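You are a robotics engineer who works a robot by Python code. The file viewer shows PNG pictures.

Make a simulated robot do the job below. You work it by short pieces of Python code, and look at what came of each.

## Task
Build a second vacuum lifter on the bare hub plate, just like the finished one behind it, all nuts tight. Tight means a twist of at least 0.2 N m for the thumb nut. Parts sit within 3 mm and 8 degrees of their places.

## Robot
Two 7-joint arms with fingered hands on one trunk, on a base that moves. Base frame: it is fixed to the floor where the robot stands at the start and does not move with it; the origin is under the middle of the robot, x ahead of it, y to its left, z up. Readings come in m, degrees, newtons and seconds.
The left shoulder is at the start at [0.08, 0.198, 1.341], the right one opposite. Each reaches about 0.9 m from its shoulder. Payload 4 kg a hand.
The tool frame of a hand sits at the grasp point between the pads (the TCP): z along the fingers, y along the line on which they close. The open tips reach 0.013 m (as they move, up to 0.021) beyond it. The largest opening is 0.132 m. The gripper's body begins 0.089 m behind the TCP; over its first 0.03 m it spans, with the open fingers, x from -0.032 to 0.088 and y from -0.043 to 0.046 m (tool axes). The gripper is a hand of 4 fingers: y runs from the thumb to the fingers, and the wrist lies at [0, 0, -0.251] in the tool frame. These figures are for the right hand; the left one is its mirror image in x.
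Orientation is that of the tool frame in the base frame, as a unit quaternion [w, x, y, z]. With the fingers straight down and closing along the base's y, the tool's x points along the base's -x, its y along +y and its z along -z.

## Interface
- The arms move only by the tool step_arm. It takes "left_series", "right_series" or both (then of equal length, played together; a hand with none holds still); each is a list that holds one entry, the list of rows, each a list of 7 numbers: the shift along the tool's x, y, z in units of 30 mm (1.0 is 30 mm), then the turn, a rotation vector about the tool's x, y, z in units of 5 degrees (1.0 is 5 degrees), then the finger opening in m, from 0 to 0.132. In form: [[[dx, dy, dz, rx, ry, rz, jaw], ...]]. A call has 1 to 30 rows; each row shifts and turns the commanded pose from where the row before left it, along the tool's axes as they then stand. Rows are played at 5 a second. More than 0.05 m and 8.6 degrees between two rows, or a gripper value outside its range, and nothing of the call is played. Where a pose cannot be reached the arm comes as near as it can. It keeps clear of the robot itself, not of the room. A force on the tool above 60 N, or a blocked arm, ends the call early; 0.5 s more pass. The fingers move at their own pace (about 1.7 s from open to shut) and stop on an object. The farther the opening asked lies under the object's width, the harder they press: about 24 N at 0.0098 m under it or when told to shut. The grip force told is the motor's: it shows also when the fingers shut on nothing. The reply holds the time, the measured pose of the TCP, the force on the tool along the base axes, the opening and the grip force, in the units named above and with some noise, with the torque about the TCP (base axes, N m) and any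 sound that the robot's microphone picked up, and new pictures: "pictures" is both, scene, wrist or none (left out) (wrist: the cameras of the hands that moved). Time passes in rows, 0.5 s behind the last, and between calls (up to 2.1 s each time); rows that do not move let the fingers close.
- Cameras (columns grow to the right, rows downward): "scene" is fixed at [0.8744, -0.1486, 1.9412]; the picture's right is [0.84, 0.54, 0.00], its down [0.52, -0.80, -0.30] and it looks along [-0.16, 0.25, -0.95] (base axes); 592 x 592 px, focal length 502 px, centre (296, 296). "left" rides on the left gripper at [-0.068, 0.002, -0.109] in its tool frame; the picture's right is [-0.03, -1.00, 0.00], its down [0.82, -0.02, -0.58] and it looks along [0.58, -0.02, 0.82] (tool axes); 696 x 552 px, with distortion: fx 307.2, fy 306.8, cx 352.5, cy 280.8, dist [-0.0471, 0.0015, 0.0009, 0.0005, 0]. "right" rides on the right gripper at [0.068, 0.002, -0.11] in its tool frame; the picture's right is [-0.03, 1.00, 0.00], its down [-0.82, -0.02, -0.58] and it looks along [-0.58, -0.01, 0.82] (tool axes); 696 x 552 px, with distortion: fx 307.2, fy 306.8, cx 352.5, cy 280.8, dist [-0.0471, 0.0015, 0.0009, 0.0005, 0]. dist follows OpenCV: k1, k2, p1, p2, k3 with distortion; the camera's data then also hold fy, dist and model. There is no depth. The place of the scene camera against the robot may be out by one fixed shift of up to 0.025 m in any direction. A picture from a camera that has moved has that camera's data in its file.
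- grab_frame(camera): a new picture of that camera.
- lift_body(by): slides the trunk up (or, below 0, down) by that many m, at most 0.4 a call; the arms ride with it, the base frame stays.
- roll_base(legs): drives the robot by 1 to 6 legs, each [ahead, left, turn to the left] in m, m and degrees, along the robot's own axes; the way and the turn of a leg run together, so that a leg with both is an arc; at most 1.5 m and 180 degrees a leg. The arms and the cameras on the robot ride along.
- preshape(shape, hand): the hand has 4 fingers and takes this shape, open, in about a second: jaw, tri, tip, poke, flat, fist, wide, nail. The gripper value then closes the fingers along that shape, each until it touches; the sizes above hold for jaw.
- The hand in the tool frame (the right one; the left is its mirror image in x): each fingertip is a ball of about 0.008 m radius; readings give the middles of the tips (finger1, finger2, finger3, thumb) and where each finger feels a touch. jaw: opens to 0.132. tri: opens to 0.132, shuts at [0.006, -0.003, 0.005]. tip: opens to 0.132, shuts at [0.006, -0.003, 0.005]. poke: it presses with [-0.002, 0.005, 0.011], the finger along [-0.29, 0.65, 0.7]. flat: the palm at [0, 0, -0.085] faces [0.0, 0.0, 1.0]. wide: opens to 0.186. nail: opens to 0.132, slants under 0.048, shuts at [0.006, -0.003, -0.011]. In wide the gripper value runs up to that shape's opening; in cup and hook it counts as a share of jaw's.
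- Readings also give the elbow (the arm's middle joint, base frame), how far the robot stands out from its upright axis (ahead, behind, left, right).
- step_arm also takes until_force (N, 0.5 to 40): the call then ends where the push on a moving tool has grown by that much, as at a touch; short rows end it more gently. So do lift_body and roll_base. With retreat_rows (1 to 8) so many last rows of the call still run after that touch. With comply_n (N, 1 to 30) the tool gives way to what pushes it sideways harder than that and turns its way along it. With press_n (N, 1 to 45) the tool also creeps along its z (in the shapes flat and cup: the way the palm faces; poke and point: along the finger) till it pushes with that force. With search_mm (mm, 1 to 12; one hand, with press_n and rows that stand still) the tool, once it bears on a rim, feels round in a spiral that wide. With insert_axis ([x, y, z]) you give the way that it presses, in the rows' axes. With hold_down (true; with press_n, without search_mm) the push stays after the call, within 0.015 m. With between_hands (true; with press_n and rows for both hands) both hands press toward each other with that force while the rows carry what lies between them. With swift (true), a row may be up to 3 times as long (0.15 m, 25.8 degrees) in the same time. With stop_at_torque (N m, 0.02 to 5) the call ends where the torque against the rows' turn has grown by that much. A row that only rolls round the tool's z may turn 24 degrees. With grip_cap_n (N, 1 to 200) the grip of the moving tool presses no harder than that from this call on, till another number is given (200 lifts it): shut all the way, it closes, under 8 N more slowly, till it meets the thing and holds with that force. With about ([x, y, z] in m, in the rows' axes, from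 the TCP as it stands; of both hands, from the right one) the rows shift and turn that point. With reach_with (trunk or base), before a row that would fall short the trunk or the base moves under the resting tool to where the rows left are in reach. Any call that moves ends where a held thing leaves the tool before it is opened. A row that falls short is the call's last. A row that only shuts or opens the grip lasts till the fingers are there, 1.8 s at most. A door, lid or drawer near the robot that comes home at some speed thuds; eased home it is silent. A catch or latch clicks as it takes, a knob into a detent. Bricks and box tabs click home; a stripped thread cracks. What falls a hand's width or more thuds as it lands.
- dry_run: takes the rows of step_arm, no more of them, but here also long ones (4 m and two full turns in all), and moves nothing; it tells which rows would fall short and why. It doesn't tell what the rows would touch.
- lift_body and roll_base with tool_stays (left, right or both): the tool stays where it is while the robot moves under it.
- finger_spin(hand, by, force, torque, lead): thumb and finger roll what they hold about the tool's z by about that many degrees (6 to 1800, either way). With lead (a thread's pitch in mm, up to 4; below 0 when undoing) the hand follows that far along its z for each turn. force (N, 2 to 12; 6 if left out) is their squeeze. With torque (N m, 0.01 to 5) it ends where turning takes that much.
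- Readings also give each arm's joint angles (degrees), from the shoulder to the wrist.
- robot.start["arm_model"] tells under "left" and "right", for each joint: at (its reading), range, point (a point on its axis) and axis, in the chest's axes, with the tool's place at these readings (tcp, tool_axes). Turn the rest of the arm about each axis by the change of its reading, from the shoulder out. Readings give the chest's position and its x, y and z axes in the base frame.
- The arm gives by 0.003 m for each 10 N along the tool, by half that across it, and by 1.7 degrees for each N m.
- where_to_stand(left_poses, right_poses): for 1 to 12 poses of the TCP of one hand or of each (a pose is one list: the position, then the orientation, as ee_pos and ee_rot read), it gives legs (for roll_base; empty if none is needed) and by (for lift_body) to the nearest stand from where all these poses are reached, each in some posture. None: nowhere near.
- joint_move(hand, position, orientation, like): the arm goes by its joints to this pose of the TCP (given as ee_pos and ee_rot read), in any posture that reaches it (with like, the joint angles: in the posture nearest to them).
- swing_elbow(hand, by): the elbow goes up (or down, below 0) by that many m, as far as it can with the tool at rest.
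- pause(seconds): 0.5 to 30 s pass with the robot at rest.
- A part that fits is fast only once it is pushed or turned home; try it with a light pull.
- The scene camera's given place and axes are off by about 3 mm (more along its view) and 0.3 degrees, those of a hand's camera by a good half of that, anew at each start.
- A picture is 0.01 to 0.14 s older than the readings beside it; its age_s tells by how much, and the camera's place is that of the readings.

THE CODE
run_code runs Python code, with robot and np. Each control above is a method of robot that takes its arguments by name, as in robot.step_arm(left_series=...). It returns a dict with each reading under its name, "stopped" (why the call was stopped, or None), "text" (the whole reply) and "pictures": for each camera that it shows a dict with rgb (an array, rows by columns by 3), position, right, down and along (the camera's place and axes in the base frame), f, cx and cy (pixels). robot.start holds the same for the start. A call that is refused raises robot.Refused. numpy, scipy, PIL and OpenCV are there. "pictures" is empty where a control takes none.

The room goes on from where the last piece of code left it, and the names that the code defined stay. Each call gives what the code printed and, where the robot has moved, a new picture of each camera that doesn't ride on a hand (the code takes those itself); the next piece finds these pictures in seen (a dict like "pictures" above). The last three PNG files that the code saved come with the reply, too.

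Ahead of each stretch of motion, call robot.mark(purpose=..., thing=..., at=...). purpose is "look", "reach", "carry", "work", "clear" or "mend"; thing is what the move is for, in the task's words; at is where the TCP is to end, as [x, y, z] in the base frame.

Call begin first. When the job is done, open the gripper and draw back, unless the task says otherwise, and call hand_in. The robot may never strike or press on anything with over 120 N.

Request:
begin()

```text
The code runs in /workdir/runs/start0.
t: 0.0
left_ee_pos: [0.3622, 0.1422, 0.9872]
left_ee_rot: [0.0, 0.0, 1.0, 0.0]
left_ft_force: [-0.1, -0.3, -0.7]
left_ft_torque: [0.0, 0.01, 0.02]
left_opening: 0.1321
left_grasp_force: 0.1
left_shape: jaw
left_fingertips: [[-0.0174, 0.0744, 0.0053], [0.018, 0.0741, 0.005], [0.018, -0.074, 0.0055], [-0.0189, -0.0742, 0.0051]]
left_joint angles: [-11.4, -54.5, 93.7, 77.2, 111.7, 157.5, -146.9]
left_elbow: [0.0791, 0.2002, 1.1367]
right_ee_pos: [0.3602, -0.147, 0.9868]
right_ee_rot: [0.0, 0.0, 1.0, 0.0]
right_ft_force: [-0.1, -0.2, -1.0]
right_ft_torque: [-0.03, -0.01, 0.0]
right_opening: 0.1321
right_grasp_force: 0.1
right_shape: jaw
right_fingertips: [[0.0185, 0.0739, 0.0052], [-0.0182, 0.0735, 0.0055], [-0.0185, -0.0741, 0.0052], [0.0186, -0.0743, 0.0043]]
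right_joint angles: [-10.3, -53.2, 90.7, 80.2, 107.2, 162.4, 27.4]
right_elbow: [0.0754, -0.1961, 1.1325]
trunk travel left (down, up): [-0.75, 0.09]
robot x, y, heading: [-0.0, -0.0024, 0.1]
stands out: [0.457, 0.275, 0.287, 0.283]
chest position: [0.0019, -0.0006, 1.3408]
chest axes: [[1.0, 0.0, -0.0008], [0.0, 1.0, 0.0], [0.0008, 0.0, 1.0]]
at 0 s; pictures: scene
```

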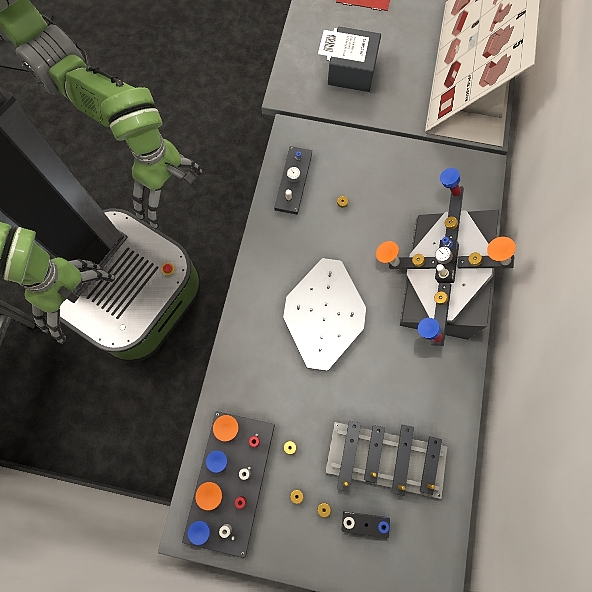

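```python
from PIL import Image
import cv2
print(robot.start.keys())
p=robot.start['pictures']['scene']
print({k:v for k,v in p.items() if k!='rgb'})
print(robot.start['arm_model'])
def crop(img,x0,y0,x1,y1,s,name):
    im=Image.fromarray(img[y0:y1,x0:x1]).resize(((x1-x0)*s,(y1-y0)*s),Image.BICUBIC); im.save(name)
imgs=[robot.grab_frame(camera='scene') for i in range(8)]
print(imgs[0].keys()); print(imgs[0]['text'])
S=np.mean([i['pictures']['scene']['rgb'].astype(float) for i in imgs],axis=0).round().astype(np.uint8)
crop(S,360,150,540,360,5,'a.png')
crop(S,170,390,460,570,4,'b.png')
crop(S,260,130,390,380,4,'c.png')
```

```text
dict_keys(['stopped', 'text', 't', 'left_ee_pos', 'left_ee_rot', 'left_ft_force', 'left_ft_torque', 'left_opening', 'left_grasp_force', 'left_shape', 'left_fingertips', 'left_joint angles', 'left_elbow', 'right_ee_pos', 'right_ee_rot', 'right_ft_force', 'right_ft_torque', 'right_opening', 'right_grasp_force', 'right_shape', 'right_fingertips', 'right_joint angles', 'right_elbow', 'trunk travel left (down, up)', 'robot x, y, heading', 'stands out', 'chest position', 'chest axes', 'pictures', 'arm_model'])
{'position': array([ 0.8744, -0.1486,  1.9412]), 'right': array([0.8388, 0.5444, 0.    ]), 'down': array([ 0.5195, -0.8004, -0.2991]), 'along': array([-0.1628,  0.2509, -0.9542]), 'f': 501.8, 'cx': 296.0, 'cy': 296.0, 'age_s': 0.056}
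{'left': {'at': [-11.38, -54.54, 93.65, 77.21, 111.7, 157.53, -146.92], 'range': [[-107.0, 107.0], [-66.0, 124.0], [-26.0, 95.0], [2.0, 147.0], [-164.0, 164.0], [-164.0, 164.0], [-172.0, 172.0]], 'point': [[0.0788, 0.1975, 0.1003], [0.0789, 0.1975, 0.0002], [-0.0551, 0.2245, -0.0973], [0.0762, 0.1981, -0.2048], [0.1777, 0.1777, -0.1937], [0.3599, 0.141, -0.1016], [0.36, 0.1409, -0.1716]], 'axis': [[-0.0008, 0.0, 1.0], [-0.1973, -0.9803, -0.0002], [-0.1973, -0.9803, -0.0002], [-0.1973, -0.9803, -0.0002], [-0.8783, 0.1769, -0.4442], [-0.7265, 0.4728, 0.4987], [-0.0015, 0.0008, 1.0]], 'slides': [False, False, False, False, False, False, False], 'tcp': [0.3603, 0.1408, -0.3529], 'tool_axes': [[-1.0, -0.0003, -0.0015], [-0.0003, 1.0, -0.0007], [0.0015, -0.0008, -1.0]]}, 'right': {'at': [-10.25, -53.24, 90.72, 80.21, 107.19, 162.42, 27.45], 'range': [[-107.0, 107.0], [-66.0, 124.0], [-26.0, 95.0], [2.0, 147.0], [-164.0, 164.0], [-164.0, 164.0], [-172.0, 172.0]], 'point': [[0.0788, -0.1975, 0.1003], [0.0789, -0.1975, 0.0002], [-0.0534, -0.2215, -0.1004], [0.0754, -0.1982, -0.2116], [0.1769, -0.1798, -0.1981], [0.3576, -0.1471, -0.1015], [0.3577, -0.1471, -0.1715]], 'axis': [[0.0008, 0.0, -1.0], [0.178, -0.984, 0.0002], [0.178, -0.984, 0.0002], [0.178, -0.984, 0.0002], [0.8709, 0.1576, 0.4654], [0.7689, 0.3991, -0.4995], [0.0009, 0.0001, -1.0]], 'slides': [False, False, False, False, False, False, False], 'tcp': [0.3578, -0.1471, -0.3529], 'tool_axes': [[-1.0, 0.0001, -0.0009], [0.0001, 1.0, 0.0001], [0.0009, 0.0001, -1.0]]}}
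dict_keys(['stopped', 'text', 'taken', 'pictures'])
taken
at 0 s; pictures: a.png, b.png, c.png
```

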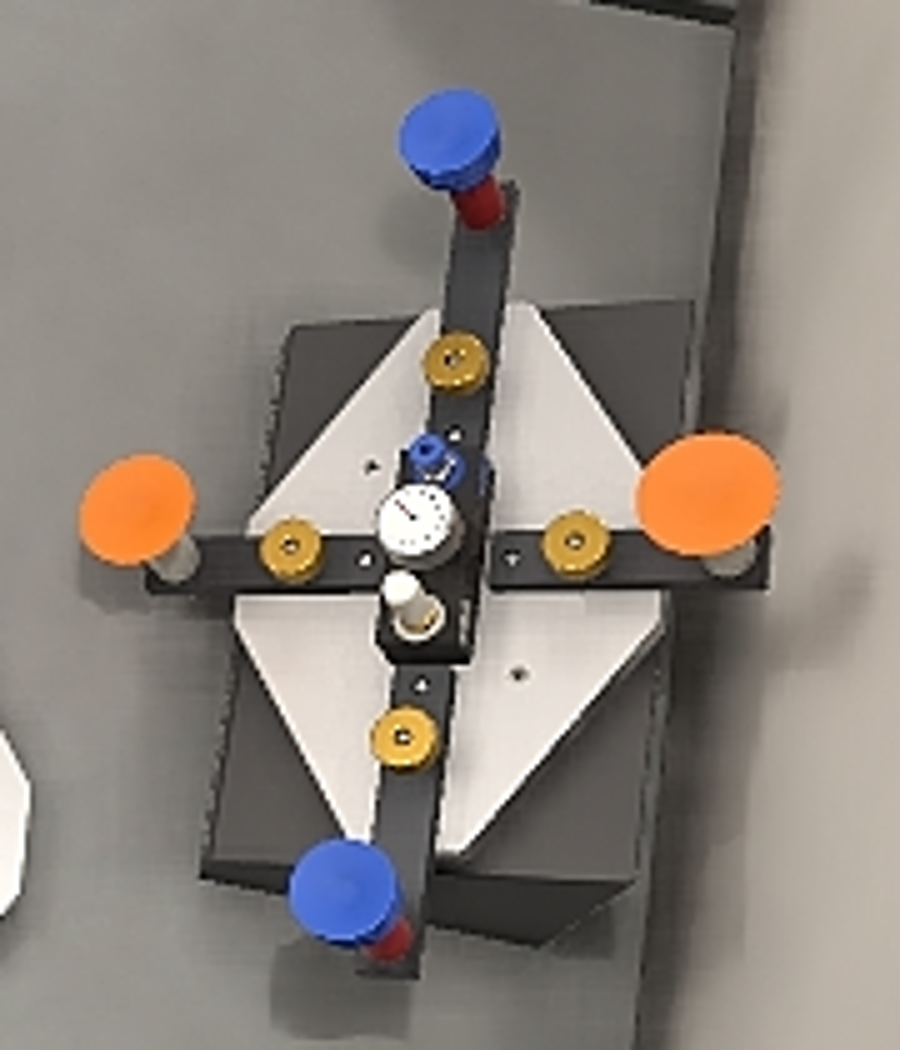

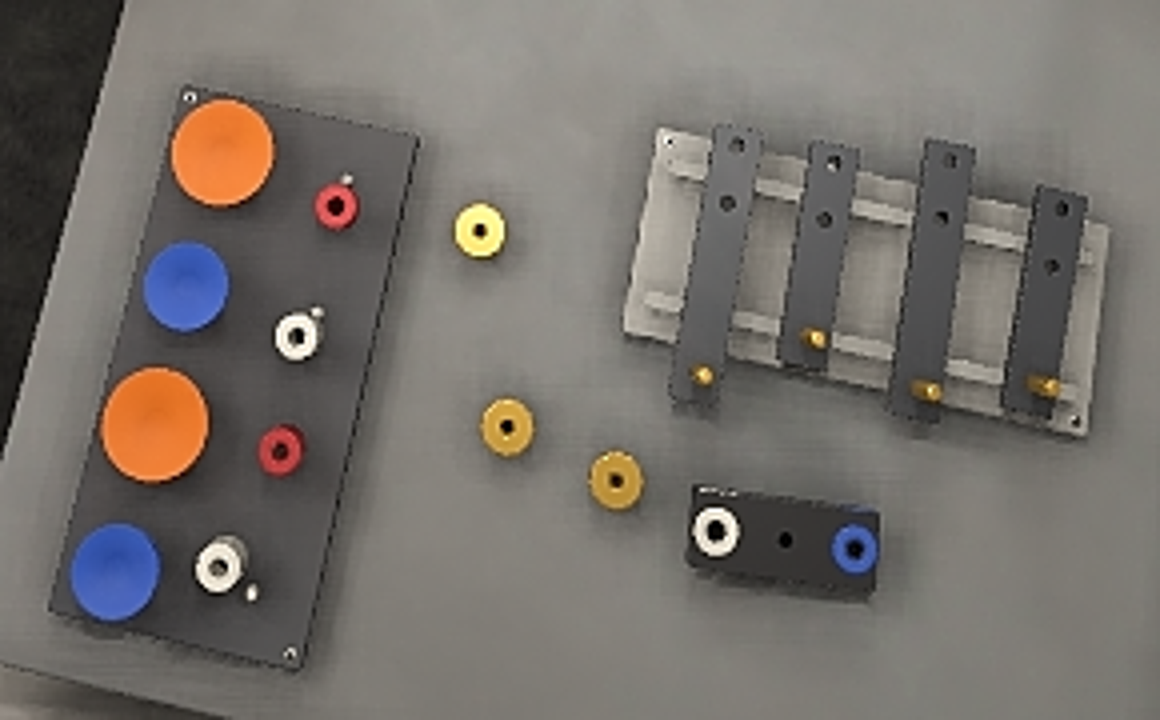

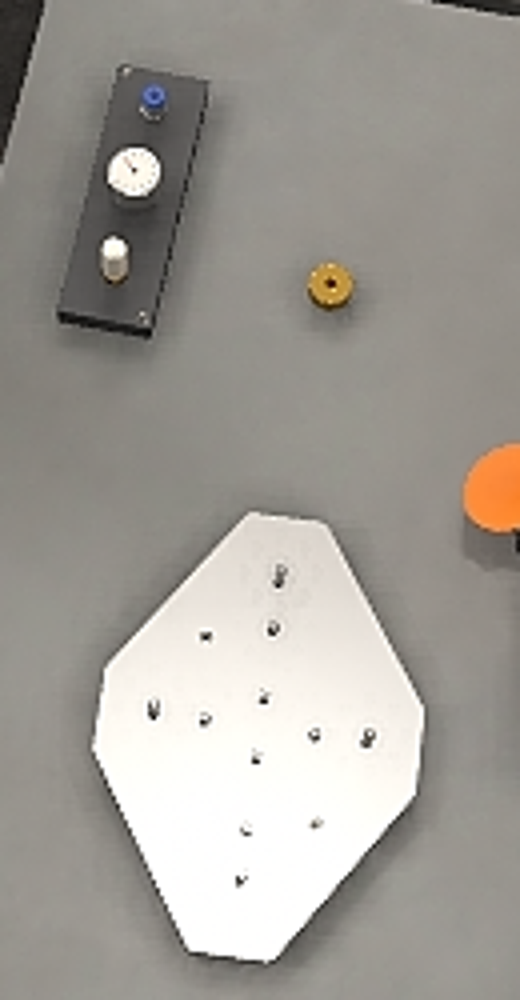

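```python
import time
L=robot.grab_frame(camera='left')['pictures']['left']; R=robot.grab_frame(camera='right')['pictures']['right']
print({k:v for k,v in L.items() if k!='rgb'})
print({k:v for k,v in R.items() if k!='rgb'})
Image.fromarray(L['rgb']).save('l.png');Image.fromarray(R['rgb']).save('r.png')
SC=dict(p); SC['rgb']=S
def ray(c,u,v):
    if 'dist' in c:
        K=np.array([[c['f'],0,c['cx']],[0,c['fy'],c['cy']],[0,0,1]])
        x,y=cv2.undistortPoints(np.array([[[u,v]]],float),K,np.array(c['dist'],float))[0,0]
    else:
        x=(u-c['cx'])/c['f']; y=(v-c['cy'])/c['f']
    d=x*np.array(c['right'])+y*np.array(c['down'])+np.array(c['along'])
    return np.array(c['position']),d/np.linalg.norm(d)
def onz(c,u,v,z):
    o,d=ray(c,u,v); return o+d*(z-o[2])/d[2]
def proj(c,P):
    P=np.atleast_2d(P)-np.array(c['position'])
    Q=np.stack([P@np.array(c['right']),P@np.array(c['down']),P@np.array(c['along'])],1)
    x=Q[:,0]/Q[:,2];y=Q[:,1]/Q[:,2]
    if 'dist' in c:
        k1,k2,p1,p2,k3=c['dist']; r2=x*x+y*y; g=1+k1*r2+k2*r2**2+k3*r2**3
        x,y=x*g+2*p1*x*y+p2*(r2+2*x*x), y*g+p1*(r2+2*y*y)+2*p2*x*y
    return np.stack([x*c['f']+c['cx'],y*c.get('fy',c['f'])+c['cy']],1)
for z in (0.75,0.85):
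  for n,uv in dict(c1=(275,115),c2=(160,552),c3=(506,153),hub=(325,313),model=(445,262),cups=(225,485),rack=(388,460),fit=(293,180)).items():
    print(z,n,onz(SC,*uv,z).round(3))
```

```text
{'position': array([0.4305, 0.142 , 1.0956]), 'right': array([ 2.360e-02, -9.998e-01,  5.000e-04]), 'down': array([-0.816 , -0.0189,  0.5778]), 'along': array([-0.5776, -0.0141, -0.8162]), 'f': 307.2, 'cx': 352.5, 'cy': 280.8, 'fy': 306.8, 'dist': array([-0.0471,  0.0015,  0.0009,  0.0005,  0.    ]), 'model': 'radial', 'age_s': 0.039}
{'position': array([ 0.2912, -0.1462,  1.0967]), 'right': array([0.0248, 0.9997, 0.    ]), 'down': array([ 0.8162, -0.0203,  0.5773]), 'along': array([ 0.5772, -0.0143, -0.8165]), 'f': 307.2, 'cx': 352.5, 'cy': 280.8, 'fy': 306.8, 'dist': array([-0.0471,  0.0015,  0.0009,  0.0005,  0.    ]), 'model': 'radial', 'age_s': 0.018}
0.75 c1 [0.332 0.579 0.75 ]
0.75 c2 [ 0.74  -0.477  0.75 ]
0.75 c3 [0.929 0.82  0.75 ]
0.75 hub [0.755 0.167 0.75 ]
0.75 model [0.94  0.447 0.75 ]
0.75 cups [ 0.779 -0.291  0.75 ]
0.75 rack [ 1.056 -0.048  0.75 ]
0.75 fit [0.487 0.434 0.75 ]
0.85 c1 [0.378 0.518 0.85 ]
0.85 c2 [ 0.751 -0.449  0.85 ]
0.85 c3 [0.925 0.739 0.85 ]
0.85 hub [0.765 0.14  0.85 ]
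0.85 model [0.934 0.397 0.85 ]
0.85 cups [ 0.787 -0.279  0.85 ]
0.85 rack [ 1.041 -0.056  0.85 ]
0.85 fit [0.519 0.385 0.85 ]
at 0 s; pictures: l.png, r.png
```

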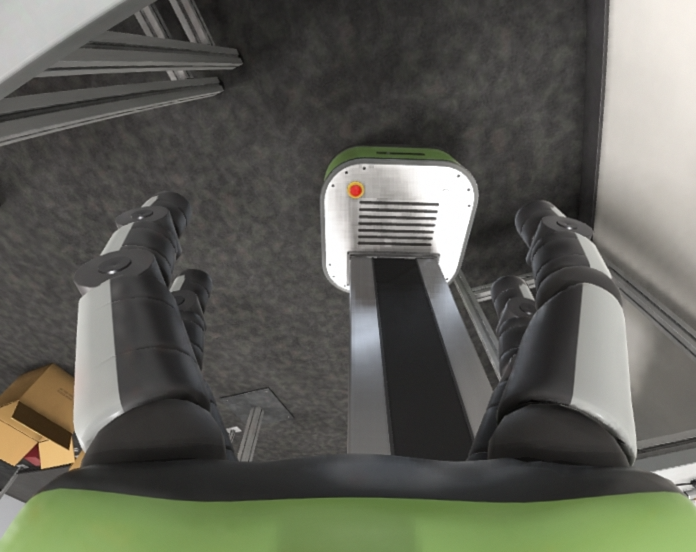

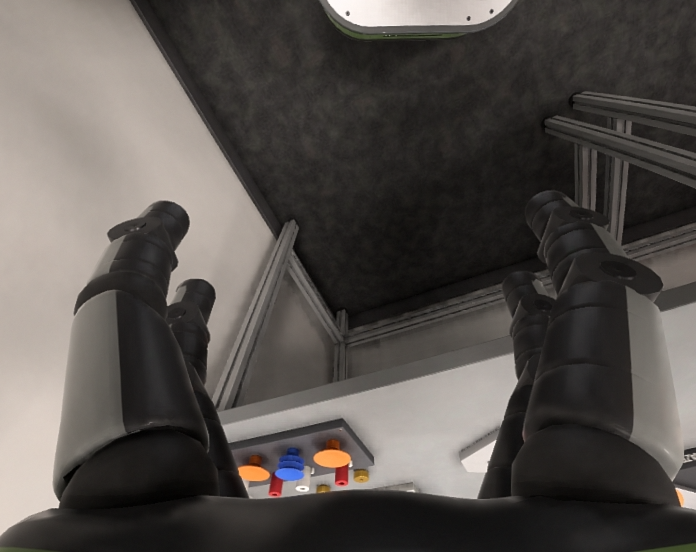

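```python
def avg(cam,n=6):
    ims=[robot.grab_frame(camera=cam)['pictures'][cam] for i in range(n)]
    c=dict(ims[0]); c['rgb']=np.mean([i['rgb'].astype(float) for i in ims],axis=0).round().astype(np.uint8)
    for k in ('position','right','down','along'): c[k]=np.mean([i[k] for i in ims],axis=0)
    return c
R0=avg('right')
crop(R0['rgb'],210,380,510,510,4,'r.png')
def tri(obs):
    A=np.zeros((3,3));b=np.zeros(3)
    for c,(u,v) in obs:
        o,d=ray(c,u,v); M=np.eye(3)-np.outer(d,d); A+=M;b+=M@o
    P=np.linalg.solve(A,b)
    return P,[ (proj(c,P)[0]-uv).round(1) for c,uv in obs]
for n,a,b in [('or',(331,459),(225.5,428)),('bl',(290,473),(216.5,461.5)),('red',(342,483),(254,441.5)),('nut',(361,479),(290,447.7))]:
    print(n,tri([(R0,a),(SC,b)]))
```

```text
or (array([ 0.72910243, -0.18582572,  0.89938245]), [array([ 0.6, -0. ]), array([-0.2,  0.3])])
bl (array([ 0.75241989, -0.24571859,  0.90788087]), [array([-0.3, -0. ]), array([ 0.2, -0.1])])
red (array([ 0.79247788, -0.17474941,  0.90571466]), [array([-0.3, -0. ]), array([ 0.2, -0.2])])
nut (array([ 0.8582904 , -0.14608444,  0.87466131]), [array([-0., -0.]), array([ 0., -0.])])
at 0 s; pictures: r.png
```

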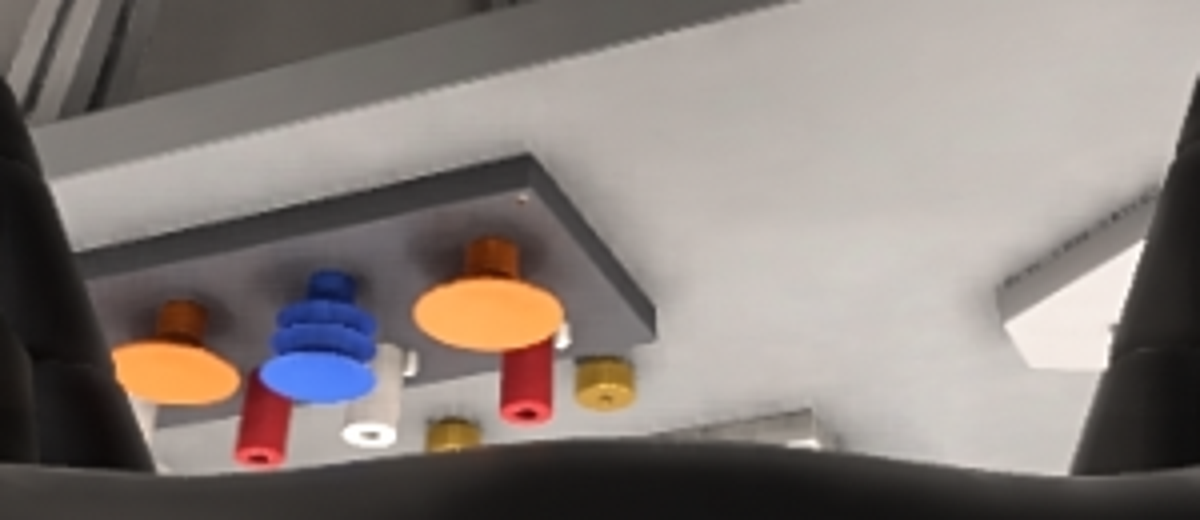

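```python
from scipy.spatial.transform import Rotation as Rot
TH=np.radians(21.1)
U=np.array([np.cos(TH),np.sin(TH),0]);V=np.array([-np.sin(TH),np.cos(TH),0]);Z=np.array([0,0,1.])
def T2B(u,v,z): return u*U+v*V+z*Z
def B2T(P): P=np.array(P); return np.array([P@U,P@V,P[2]])
def ortho(c,u0,u1,v0,v1,z,res=0.0005,grid=0.05,name=None,pts=None):
    us=np.arange(u1,u0,-res);vs=np.arange(v1,v0,-res)
    uu,vv=np.meshgrid(us,vs,indexing='ij')
    P=uu[...,None]*U+vv[...,None]*V+z*Z
    q=proj(c,P.reshape(-1,3)).reshape(len(us),len(vs),2).astype(np.float32)
    im=cv2.remap(c['rgb'],q[...,0],q[...,1],cv2.INTER_CUBIC)
    im=np.ascontiguousarray(im)
    if grid:
        for g in np.arange(np.ceil(u0/grid)*grid,u1,grid):
            r=int(round((u1-g)/res)); cv2.line(im,(0,r),(12,r),(0,255,0),1); cv2.putText(im,'%.3f'%g,(14,r+4),0,0.4,(0,255,0),1)
        for g in np.arange(np.ceil(v0/grid)*grid,v1,grid):
            r=int(round((v1-g)/res)); cv2.line(im,(r,0),(r,12),(0,255,0),1); cv2.putText(im,'%.3f'%g,(r-18,24),0,0.4,(0,255,0),1)
    if pts is not None:
        for q in pts:
            cv2.drawMarker(im,(int(round((v1-q[1])/res)),int(round((u1-q[0])/res))),(255,0,255),cv2.MARKER_CROSS,9,1)
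    if name: Image.fromarray(im).save(name)
    return im
ortho(SC,0.45,1.2,-0.75,0.45,0.87,0.001,0.1,'a.png');
```

```text
at 0 s; pictures: a.png
```

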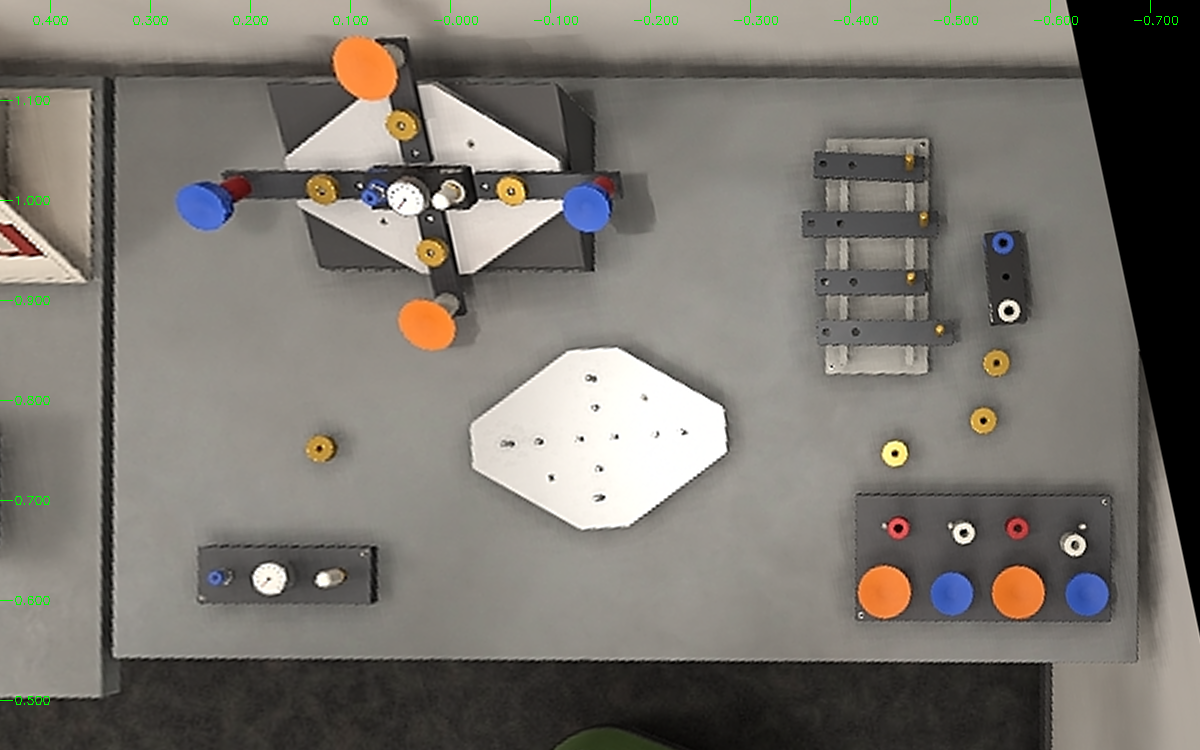

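```python
print('wall',B2T(onz(SC,0,468,0.0)),B2T(onz(SC,165,500,0.0)))
print('col',B2T(onz(SC,100,265,0.3)),onz(SC,100,265,0.3),onz(SC,122,240,0.3), 'estop',onz(SC,167,269,0.3))
print(tri([(L,(355,190)),(SC,(167,269))]))
print('col',onz(L,350,258,0.27),onz(L,435,258,0.27), 'front',onz(L,400,160,0.27))
AM=robot.start['arm_model']
def fk(side,q):
    m=AM[side]; Rm=np.eye(3); t=np.zeros(3); pts=[];axs=[]
    for i in range(7):
        a=np.array(m['axis'][i]);a=a/np.linalg.norm(a); pnt=np.array(m['point'][i])
        pts.append(Rm@pnt+t); axs.append(Rm@a)
        Ri=Rot.from_rotvec(a*np.radians(q[i]-m['at'][i])).as_matrix()
        t=Rm@(pnt-Ri@pnt)+t; Rm=Rm@Ri
    return Rm@np.array(m['tcp'])+t, Rm@np.array(m['tool_axes']).T, np.array(pts),np.array(axs)
def Rdown(yaw):  # yaw in table frame, deg; 0: tool y along +v, tool x along -u
    return Rot.from_euler('z',TH+np.radians(yaw)).as_matrix()@np.diag([-1.,1,-1])
def quat(Rm):
    q=Rot.from_matrix(Rm).as_quat(); return [q[3],q[0],q[1],q[2]]
def q2R(q): return Rot.from_quat([q[1],q[2],q[3],q[0]]).as_matrix()
def pose(u,v,z,yaw): return list(T2B(u,v,z))+quat(Rdown(yaw))
rp=[pose(1.035,-0.41,0.89,90),pose(0.87,-0.41,0.89,90),pose(0.92,-0.555,0.89,0),pose(0.76,-0.06,0.89,90),pose(0.61,-0.43,0.9,0),pose(0.61,-0.63,0.9,0),pose(0.77,0.03,0.92,0),pose(0.62,-0.16,0.92,0)]
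lp=[pose(0.75,0.13,0.87,180),pose(0.62,0.23,0.9,180),pose(0.76,-0.18,0.92,180)]
r=robot.where_to_stand(right_poses=rp,left_poses=lp); print(r)
r=robot.where_to_stand(right_poses=rp[:4]); print(r)
```

```text
wall [-0.28741816 -0.72685545  0.        ] [ 0.3344035  -0.70726752  0.        ]
col [-0.03736955  0.02002943  0.3       ] [-0.04207458  0.0052336   0.3       ] [-0.03749079  0.12133563  0.3       ] estop [0.16343437 0.12084671 0.3       ]
(array([0.14685722, 0.12765132, 0.26019388]), [array([0.1, 0.2]), array([0.2, 0. ])])
col [-0.06642026  0.13762556  0.27      ] [-0.05987034 -0.12907288  0.27      ] front [0.23350343 0.01371223 0.27      ]
{'stopped': None, 'text': 'legs: None\nby: None', 'legs': None, 'by': None, 'pictures': {}}
{'stopped': None, 'text': 'legs: [[0.525, 0.075, 0.0], [0.0, 0.0, 15.0]]\nby: 0.0', 'legs': [[0.525, 0.075, 0.0], [0.0, 0.0, 15.0]], 'by': 0.0, 'pictures': {}}
at 0 s; pictures: scene
```

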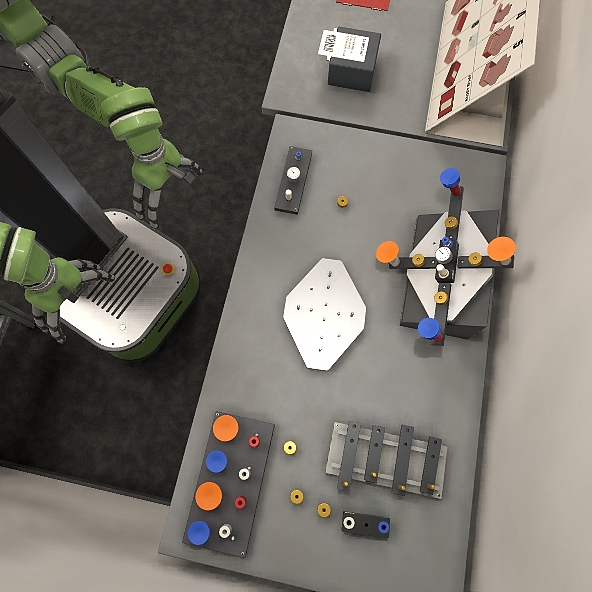

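```python
from scipy.optimize import least_squares
def ik(side,pc,Rc,q0=None,tries=1,margin=2):
    m=AM[side]; lo=np.array(m['range'])[:,0]+margin; hi=np.array(m['range'])[:,1]-margin
    best=None
    rng=np.random.default_rng(0)
    for k in range(tries):
        q=np.clip(np.array(q0 if q0 is not None else m['at'],float),lo+.1,hi-.1) if k==0 else rng.uniform(lo,hi)
        qi=q.copy()
        def f(q):
            t,Rm,_,_=fk(side,q)
            return np.r_[(t-pc)*1000,Rot.from_matrix(Rm@Rc.T).as_rotvec()*300,(q-qi)*0.003]
        s=least_squares(f,q,bounds=(lo,hi),max_nfev=60)
        e=np.linalg.norm(s.fun[:6])
        if best is None or e<best[0]: best=(e,s.x)
        if e<1: break
    return best
def reach(side,stand,u,v,z,yaw,tries=1,q0=None):
    su,sv,sz,sh=stand
    Rh=Rot.from_euler('z',np.radians(sh)).as_matrix()
    pc=Rh.T@np.array([u-su,v-sv,z-sz]); Rc=Rh.T@Rot.from_euler('z',np.radians(yaw)).as_matrix()@np.diag([-1.,1,-1])
    return ik(side,pc,Rc,tries=tries,q0=q0)
t0=time.time()
for sz in (1.34,1.40,1.28):
  for z in (0.88,0.98):
    print(sz,z,[(d,round(reach('right',(0,0,sz,0),0.079+d,-0.1975,z,0)[0],1)) for d in (0.1,0.15,0.2,0.25,0.3,0.4,0.5,0.55,0.6,0.63)])
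for yaw in (-180,-135,-90,0,90,135,180):
    print(yaw,[reach('right',(0,0,1.34,0),0.45,y,0.9,yaw)[1].round(0) for y in (-0.35,0.1)])
print(time.time()-t0)
```

```text
1.34 0.88 [(0.1, np.float64(0.0)), (0.15, np.float64(0.0)), (0.2, np.float64(0.0)), (0.25, np.float64(0.0)), (0.3, np.float64(0.0)), (0.4, np.float64(0.0)), (0.5, np.float64(0.0)), (0.55, np.float64(0.0)), (0.6, np.float64(0.0)), (0.63, np.float64(13.3))]
1.34 0.98 [(0.1, np.float64(16.5)), (0.15, np.float64(19.5)), (0.2, np.float64(11.3)), (0.25, np.float64(0.0)), (0.3, np.float64(0.0)), (0.4, np.float64(0.0)), (0.5, np.float64(0.0)), (0.55, np.float64(0.0)), (0.6, np.float64(0.0)), (0.63, np.float64(0.0))]
1.4 0.88 [(0.1, np.float64(0.0)), (0.15, np.float64(0.0)), (0.2, np.float64(0.0)), (0.25, np.float64(0.0)), (0.3, np.float64(0.0)), (0.4, np.float64(0.0)), (0.5, np.float64(0.0)), (0.55, np.float64(0.0)), (0.6, np.float64(8.5)), (0.63, np.float64(30.4))]
1.4 0.98 [(0.1, np.float64(0.0)), (0.15, np.float64(0.0)), (0.2, np.float64(0.0)), (0.25, np.float64(0.0)), (0.3, np.float64(0.0)), (0.4, np.float64(0.0)), (0.5, np.float64(0.0)), (0.55, np.float64(0.0)), (0.6, np.float64(0.0)), (0.63, np.float64(4.3))]
1.28 0.88 [(0.1, np.float64(0.0)), (0.15, np.float64(0.0)), (0.2, np.float64(0.0)), (0.25, np.float64(0.0)), (0.3, np.float64(0.0)), (0.4, np.float64(0.0)), (0.5, np.float64(0.0)), (0.55, np.float64(0.0)), (0.6, np.float64(0.0)), (0.63, np.float64(0.5))]
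1.28 0.98 [(0.1, np.float64(66.4)), (0.15, np.float64(62.1)), (0.2, np.float64(55.6)), (0.25, np.float64(33.3)), (0.3, np.float64(34.6)), (0.4, np.float64(10.8)), (0.5, np.float64(0.0)), (0.55, np.float64(0.0)), (0.6, np.float64(0.0)), (0.63, np.float64(0.0))]
-180 [array([  22.,  -25.,   86.,   38.,  137.,  123., -155.]), array([-39.,   1.,  64.,  36., 136., 125., -95.])]
-135 [array([ 22.,  -6.,  41.,  80., 115., 153., 138.]), array([-32.,  33., -12.,  96., 108., 162., 170.])]
-90 [array([ 22., -11.,  50.,  72., 121., 147.,  98.]), array([-39.,  11.,  35.,  64., 125., 141., 164.])]
0 [array([ 22., -17.,  66.,  59., 128., 137.,  16.]), array([-39.,   6.,  46.,  54., 129., 135.,  78.])]
90 [array([ 22., -22.,  77.,  48., 133., 129., -69.]), array([-39.,   3.,  56.,  45., 133., 130.,  -8.])]
135 [array([  22.,  -24.,   82.,   43.,  135.,  126., -112.]), array([-39.,   2.,  60.,  40., 135., 127., -52.])]
180 [array([  22.,  -25.,   86.,   38.,  137.,  123., -155.]), array([-39.,   1.,  64.,  36., 136., 125., -95.])]
17.62514901161194
at 0 s; pictures: none, as the robot has not moved
```

```python
for uv in [(293,222),(548,125),(573,103),(343,315),(480,288)]: print(uv,B2T(onz(R0,*uv,0.0)).round(3))
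# model geometry: fit plane from nuts assuming same stud layout as hub
hubpx=dict(sL=(260+280/4,130+580/4),dL=(260+273/4,130+628/4),bL=(260+264/4,130+697/4),bR=(260+256/4,130+757/4),dR=(260+246/4,130+829/4),sR=(260+241/4,130+881/4),sN=(260+154/4,130+712/4),dN=(260+205/4,130+719/4),dF=(260+314/4,130+735/4),sF=(260+368/4,130+739/4))
for k,uv in hubpx.items(): print(k,B2T(onz(SC,uv[0]-.5,uv[1]-.5,0.88)).round(4))
ortho(SC,0.65,0.87,-0.29,0.0,0.875,0.00025,0.02,'a.png');
ortho(SC,0.80,1.08,-0.60,-0.33,0.885,0.00025,0.02,'b.png');
```

```text
(293, 222) [ 0.59  -0.644  0.   ]
(548, 125) [0.6   0.298 0.   ]
(573, 103) [0.56 0.38 0.  ]
(343, 315) [ 1.102 -0.656  0.   ]
(480, 288) [ 1.191 -0.026  0.   ]
sL [ 0.757  -0.0629  0.88  ]
dL [ 0.7585 -0.0916  0.88  ]
bL [ 0.7612 -0.132   0.88  ]
bR [ 0.7633 -0.1665  0.88  ]
dR [ 0.7657 -0.2071  0.88  ]
sR [ 0.7685 -0.2356  0.88  ]
sN [ 0.7036 -0.153   0.88  ]
dN [ 0.7318 -0.1511  0.88  ]
dF [ 0.7921 -0.1477  0.88  ]
sF [ 0.8215 -0.1439  0.88  ]
at 0 s; pictures: a.png, b.png
```

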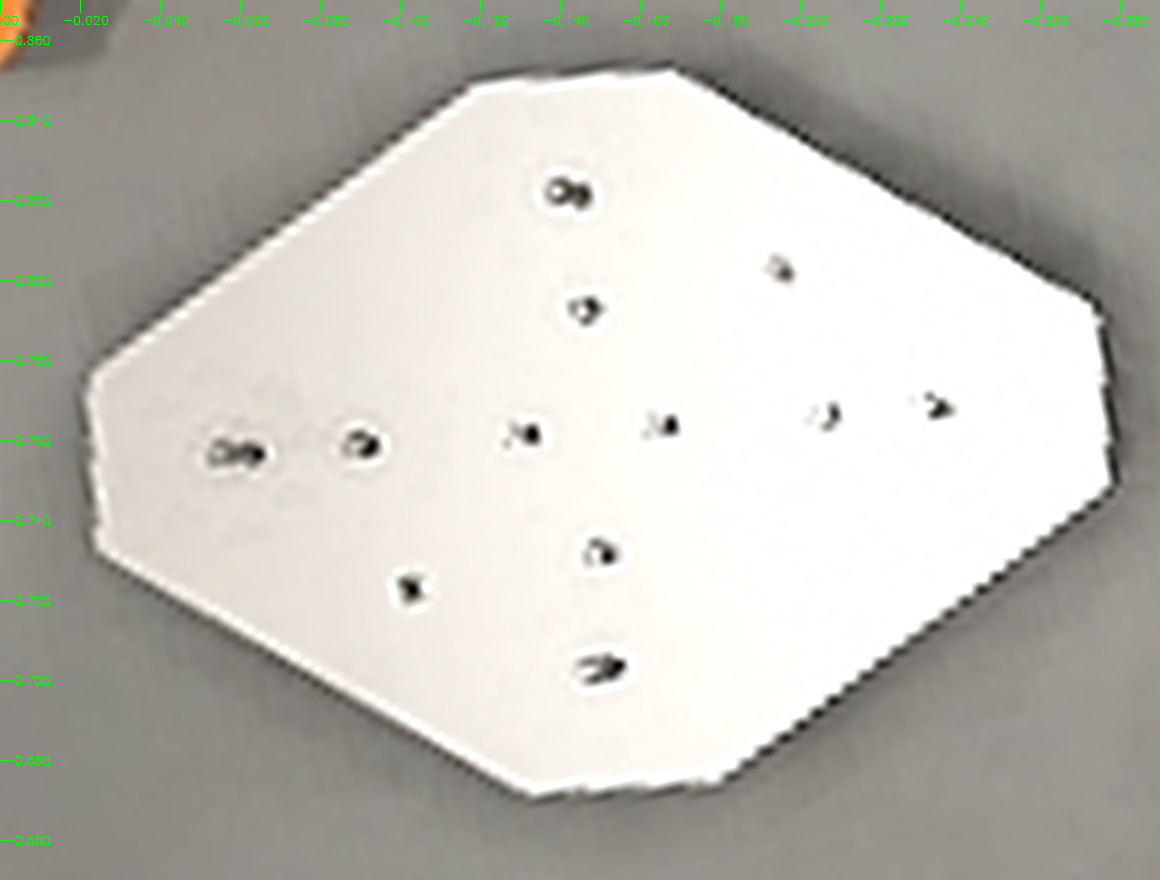

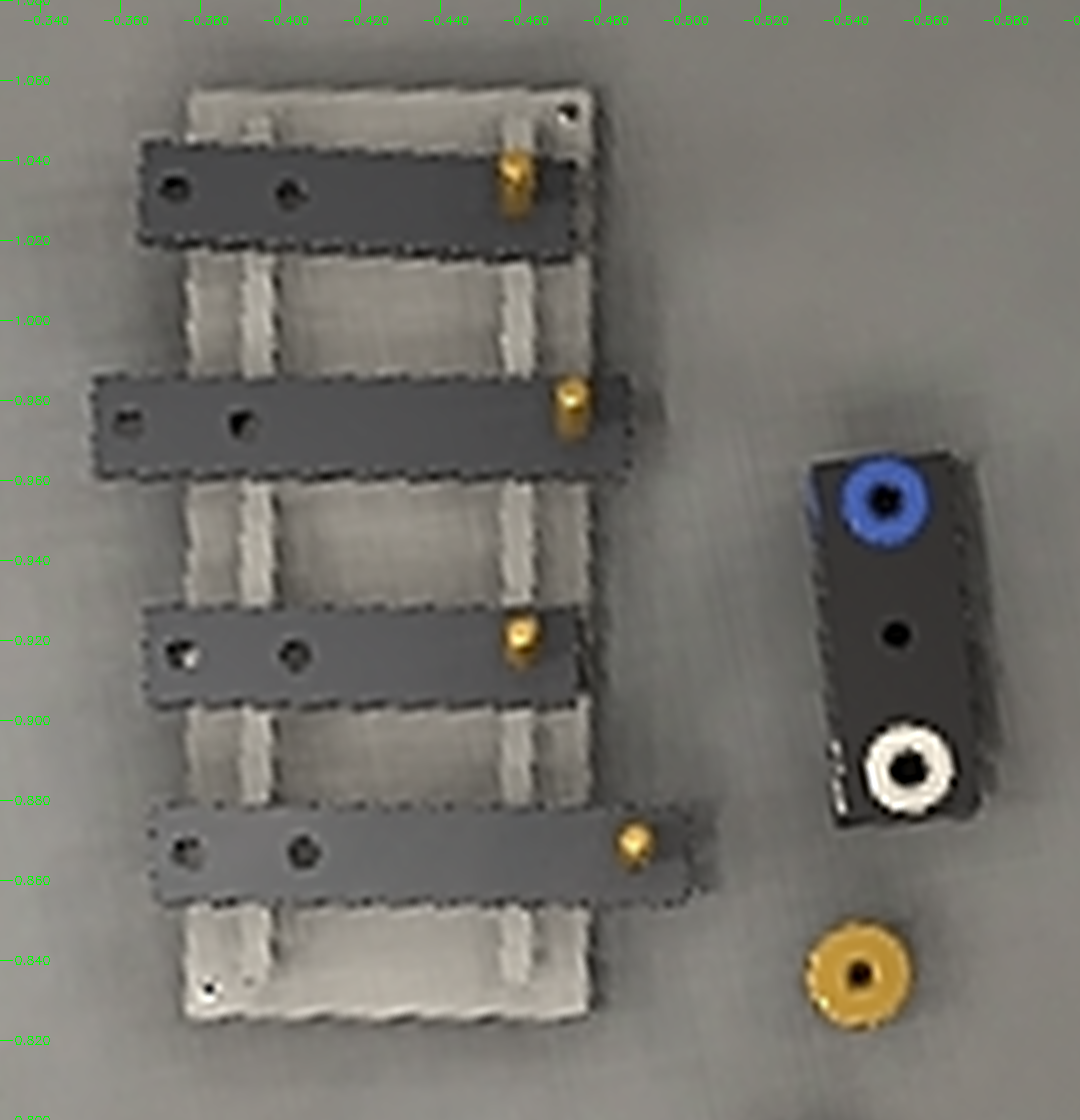

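```python
def show(r,keys=('right',)):
    s='t %.1f stop %s'%(r['t'],r['stopped'])
    for k in keys:
        Rm=q2R(r[k+'_ee_rot']); e=(Rot.from_euler('z',-TH)*Rot.from_matrix(Rm@np.diag([-1.,1,-1]))).as_euler('xyz',degrees=True)
        s+='\n %s T%s rpy%s F%s M%s open %.4f grip %.1f q%s'%(k,B2T(r[k+'_ee_pos']).round(4),e.round(1),B2T(r[k+'_ft_force']).round(1),B2T(r[k+'_ft_torque']).round(2),r[k+'_opening'],r[k+'_grasp_force'],np.round(r[k+'_joint angles']).astype(int))
    print(s)
    ex=[l for l in r['text'].split('\n') if not l.startswith(('t:','left_','right_','trunk travel','robot x','stands out','chest '))]
    if ex: print('  |',' | '.join(ex))
d=T2B(0.385,-0.22,0)[:2]-np.array([0,-0.0024]); th=TH-np.radians(0.1)
c,s=np.cos(th/2),np.sin(th/2)
leg=np.array([[c,s],[-s,c]])@d/(np.sin(th/2)/(th/2))
print(leg)
robot.mark(purpose='reach',thing='arms on the rack',at=list(T2B(0.745,-0.367,0.987)))
r=robot.roll_base(legs=[[float(leg[0]),float(leg[1]),float(np.degrees(th))]])
print(r['text']); show(r,('left','right'))
L1=avg('left');R1=avg('right')
Image.fromarray(L1['rgb']).save('l.png');Image.fromarray(R1['rgb']).save('r.png')
```

```text
[ 0.42169317 -0.14386863]
t: 3.4
left_ee_pos: [0.7177, 0.1991, 0.988]
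left_ee_rot: [-0.001, -0.185, 0.983, 0.0]
left_ft_force: [-0.7, -0.2, 0.0]
left_ft_torque: [0.02, 0.01, 0.02]
left_opening: 0.1321
left_grasp_force: 0.0
left_shape: jaw
left_fingertips: [[-0.0174, 0.0744, 0.0053], [0.018, 0.0741, 0.005], [0.018, -0.074, 0.0055], [-0.0189, -0.0742, 0.0051]]
left_joint angles: [-11.4, -54.4, 93.7, 77.0, 111.7, 157.6, -146.9]
left_elbow: [0.4302, 0.1518, 1.1336]
right_ee_pos: [0.8208, -0.0679, 0.986]
right_ee_rot: [-0.002, -0.185, 0.983, -0.001]
right_ft_force: [0.1, -0.5, 0.1]
right_ft_torque: [-0.02, 0.0, -0.01]
right_opening: 0.1321
right_grasp_force: 0.1
right_shape: jaw
right_fingertips: [[0.0185, 0.0739, 0.0052], [-0.0182, 0.0735, 0.0055], [-0.0185, -0.0741, 0.0052], [0.0186, -0.0743, 0.0043]]
right_joint angles: [-10.3, -53.2, 90.8, 80.1, 107.2, 162.5, 27.4]
right_elbow: [0.5754, -0.2184, 1.1283]
trunk travel left (down, up): [-0.75, 0.09]
robot x, y, heading: [0.4314, -0.065, 21.1]
stands out: [0.458, 0.275, 0.287, 0.283]
chest position: [0.434, -0.0626, 1.3401]
chest axes: [[0.9314, 0.364, -0.0017], [-0.364, 0.9314, 0.0002], [0.0017, 0.0004, 1.0]]
t 3.4 stop None
 left T[ 0.7413 -0.0726  0.988 ] rpy[0.  0.1 0.2] F[-0.7  0.1  0. ] M[0.02 0.   0.02] open 0.1321 grip 0.0 q[ -11  -54   94   77  112  158 -147]
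 right T[ 0.7413 -0.3588  0.986 ] rpy[-0.1  0.2  0.2] F[-0.1 -0.5  0.1] M[-0.02  0.01 -0.01] open 0.1321 grip 0.1 q[-10 -53  91  80 107 162  27]
at 3 s; pictures: scene, l.png, r.png
```

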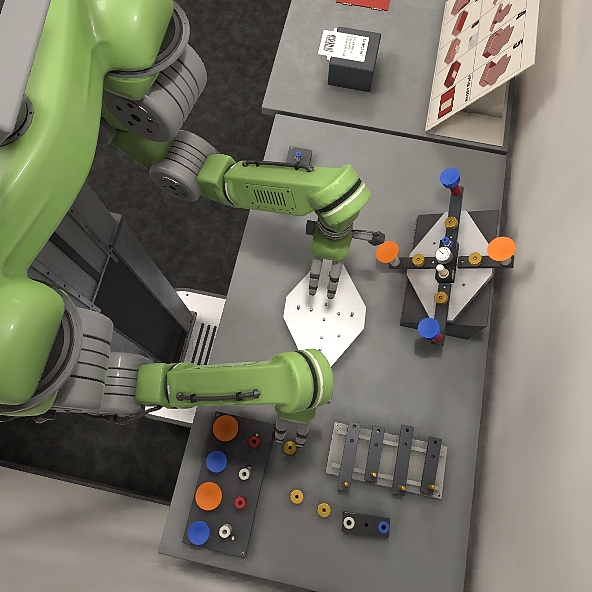

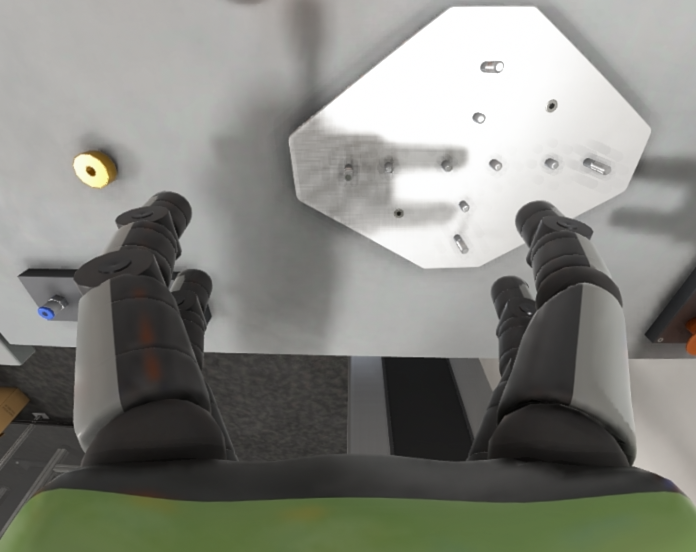

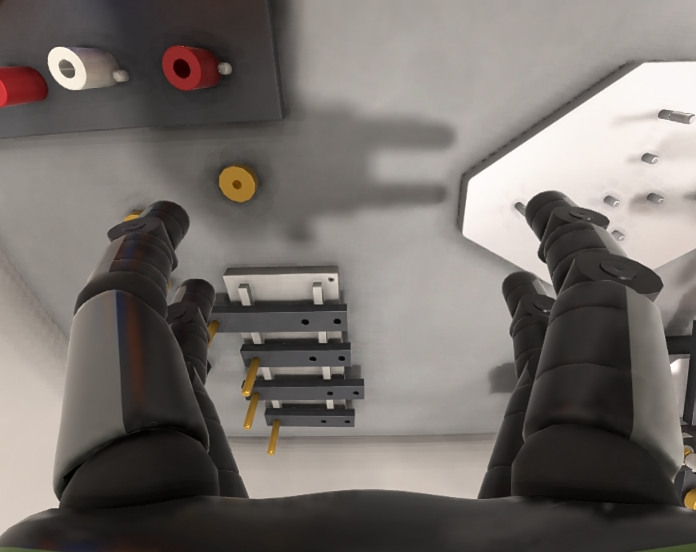

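```python
def zoom(c,x0,y0,x1,y1,s,name=None,step=10,gamma=1.0,pts=None):
    img=c['rgb'] if isinstance(c,dict) else c
    sub=img[y0:y1,x0:x1]
    if gamma!=1: sub=(255*(sub/255.)**gamma).astype(np.uint8)
    im=np.ascontiguousarray(cv2.resize(sub,None,fx=s,fy=s,interpolation=cv2.INTER_CUBIC))
    for g in range((x0//step+1)*step,x1,step):
        X=int((g-x0+.5)*s); cv2.line(im,(X,0),(X,8),(0,200,0),1); cv2.putText(im,str(g),(X-12,20),0,0.38,(0,200,0),1)
    for g in range((y0//step+1)*step,y1,step):
        Y=int((g-y0+.5)*s); cv2.line(im,(0,Y),(8,Y),(0,200,0),1); cv2.putText(im,str(g),(10,Y+4),0,0.38,(0,200,0),1)
    if pts is not None:
        for q in np.atleast_2d(pts):
            cv2.circle(im,(int(round((q[0]-x0+.5)*s*16)),int(round((q[1]-y0+.5)*s*16))),20,(255,0,255),-1,cv2.LINE_AA,4)
    if name: Image.fromarray(im).save(name)
    return im
zoom(L1,330,45,630,265,4,'a.png',20);
zoom(R1,195,255,375,465,6,'b.png',10,0.7);
zoom(R1,596,90,696,260,6,'c.png',10);
```

```text
at 3 s; pictures: a.png, b.png, c.png
```

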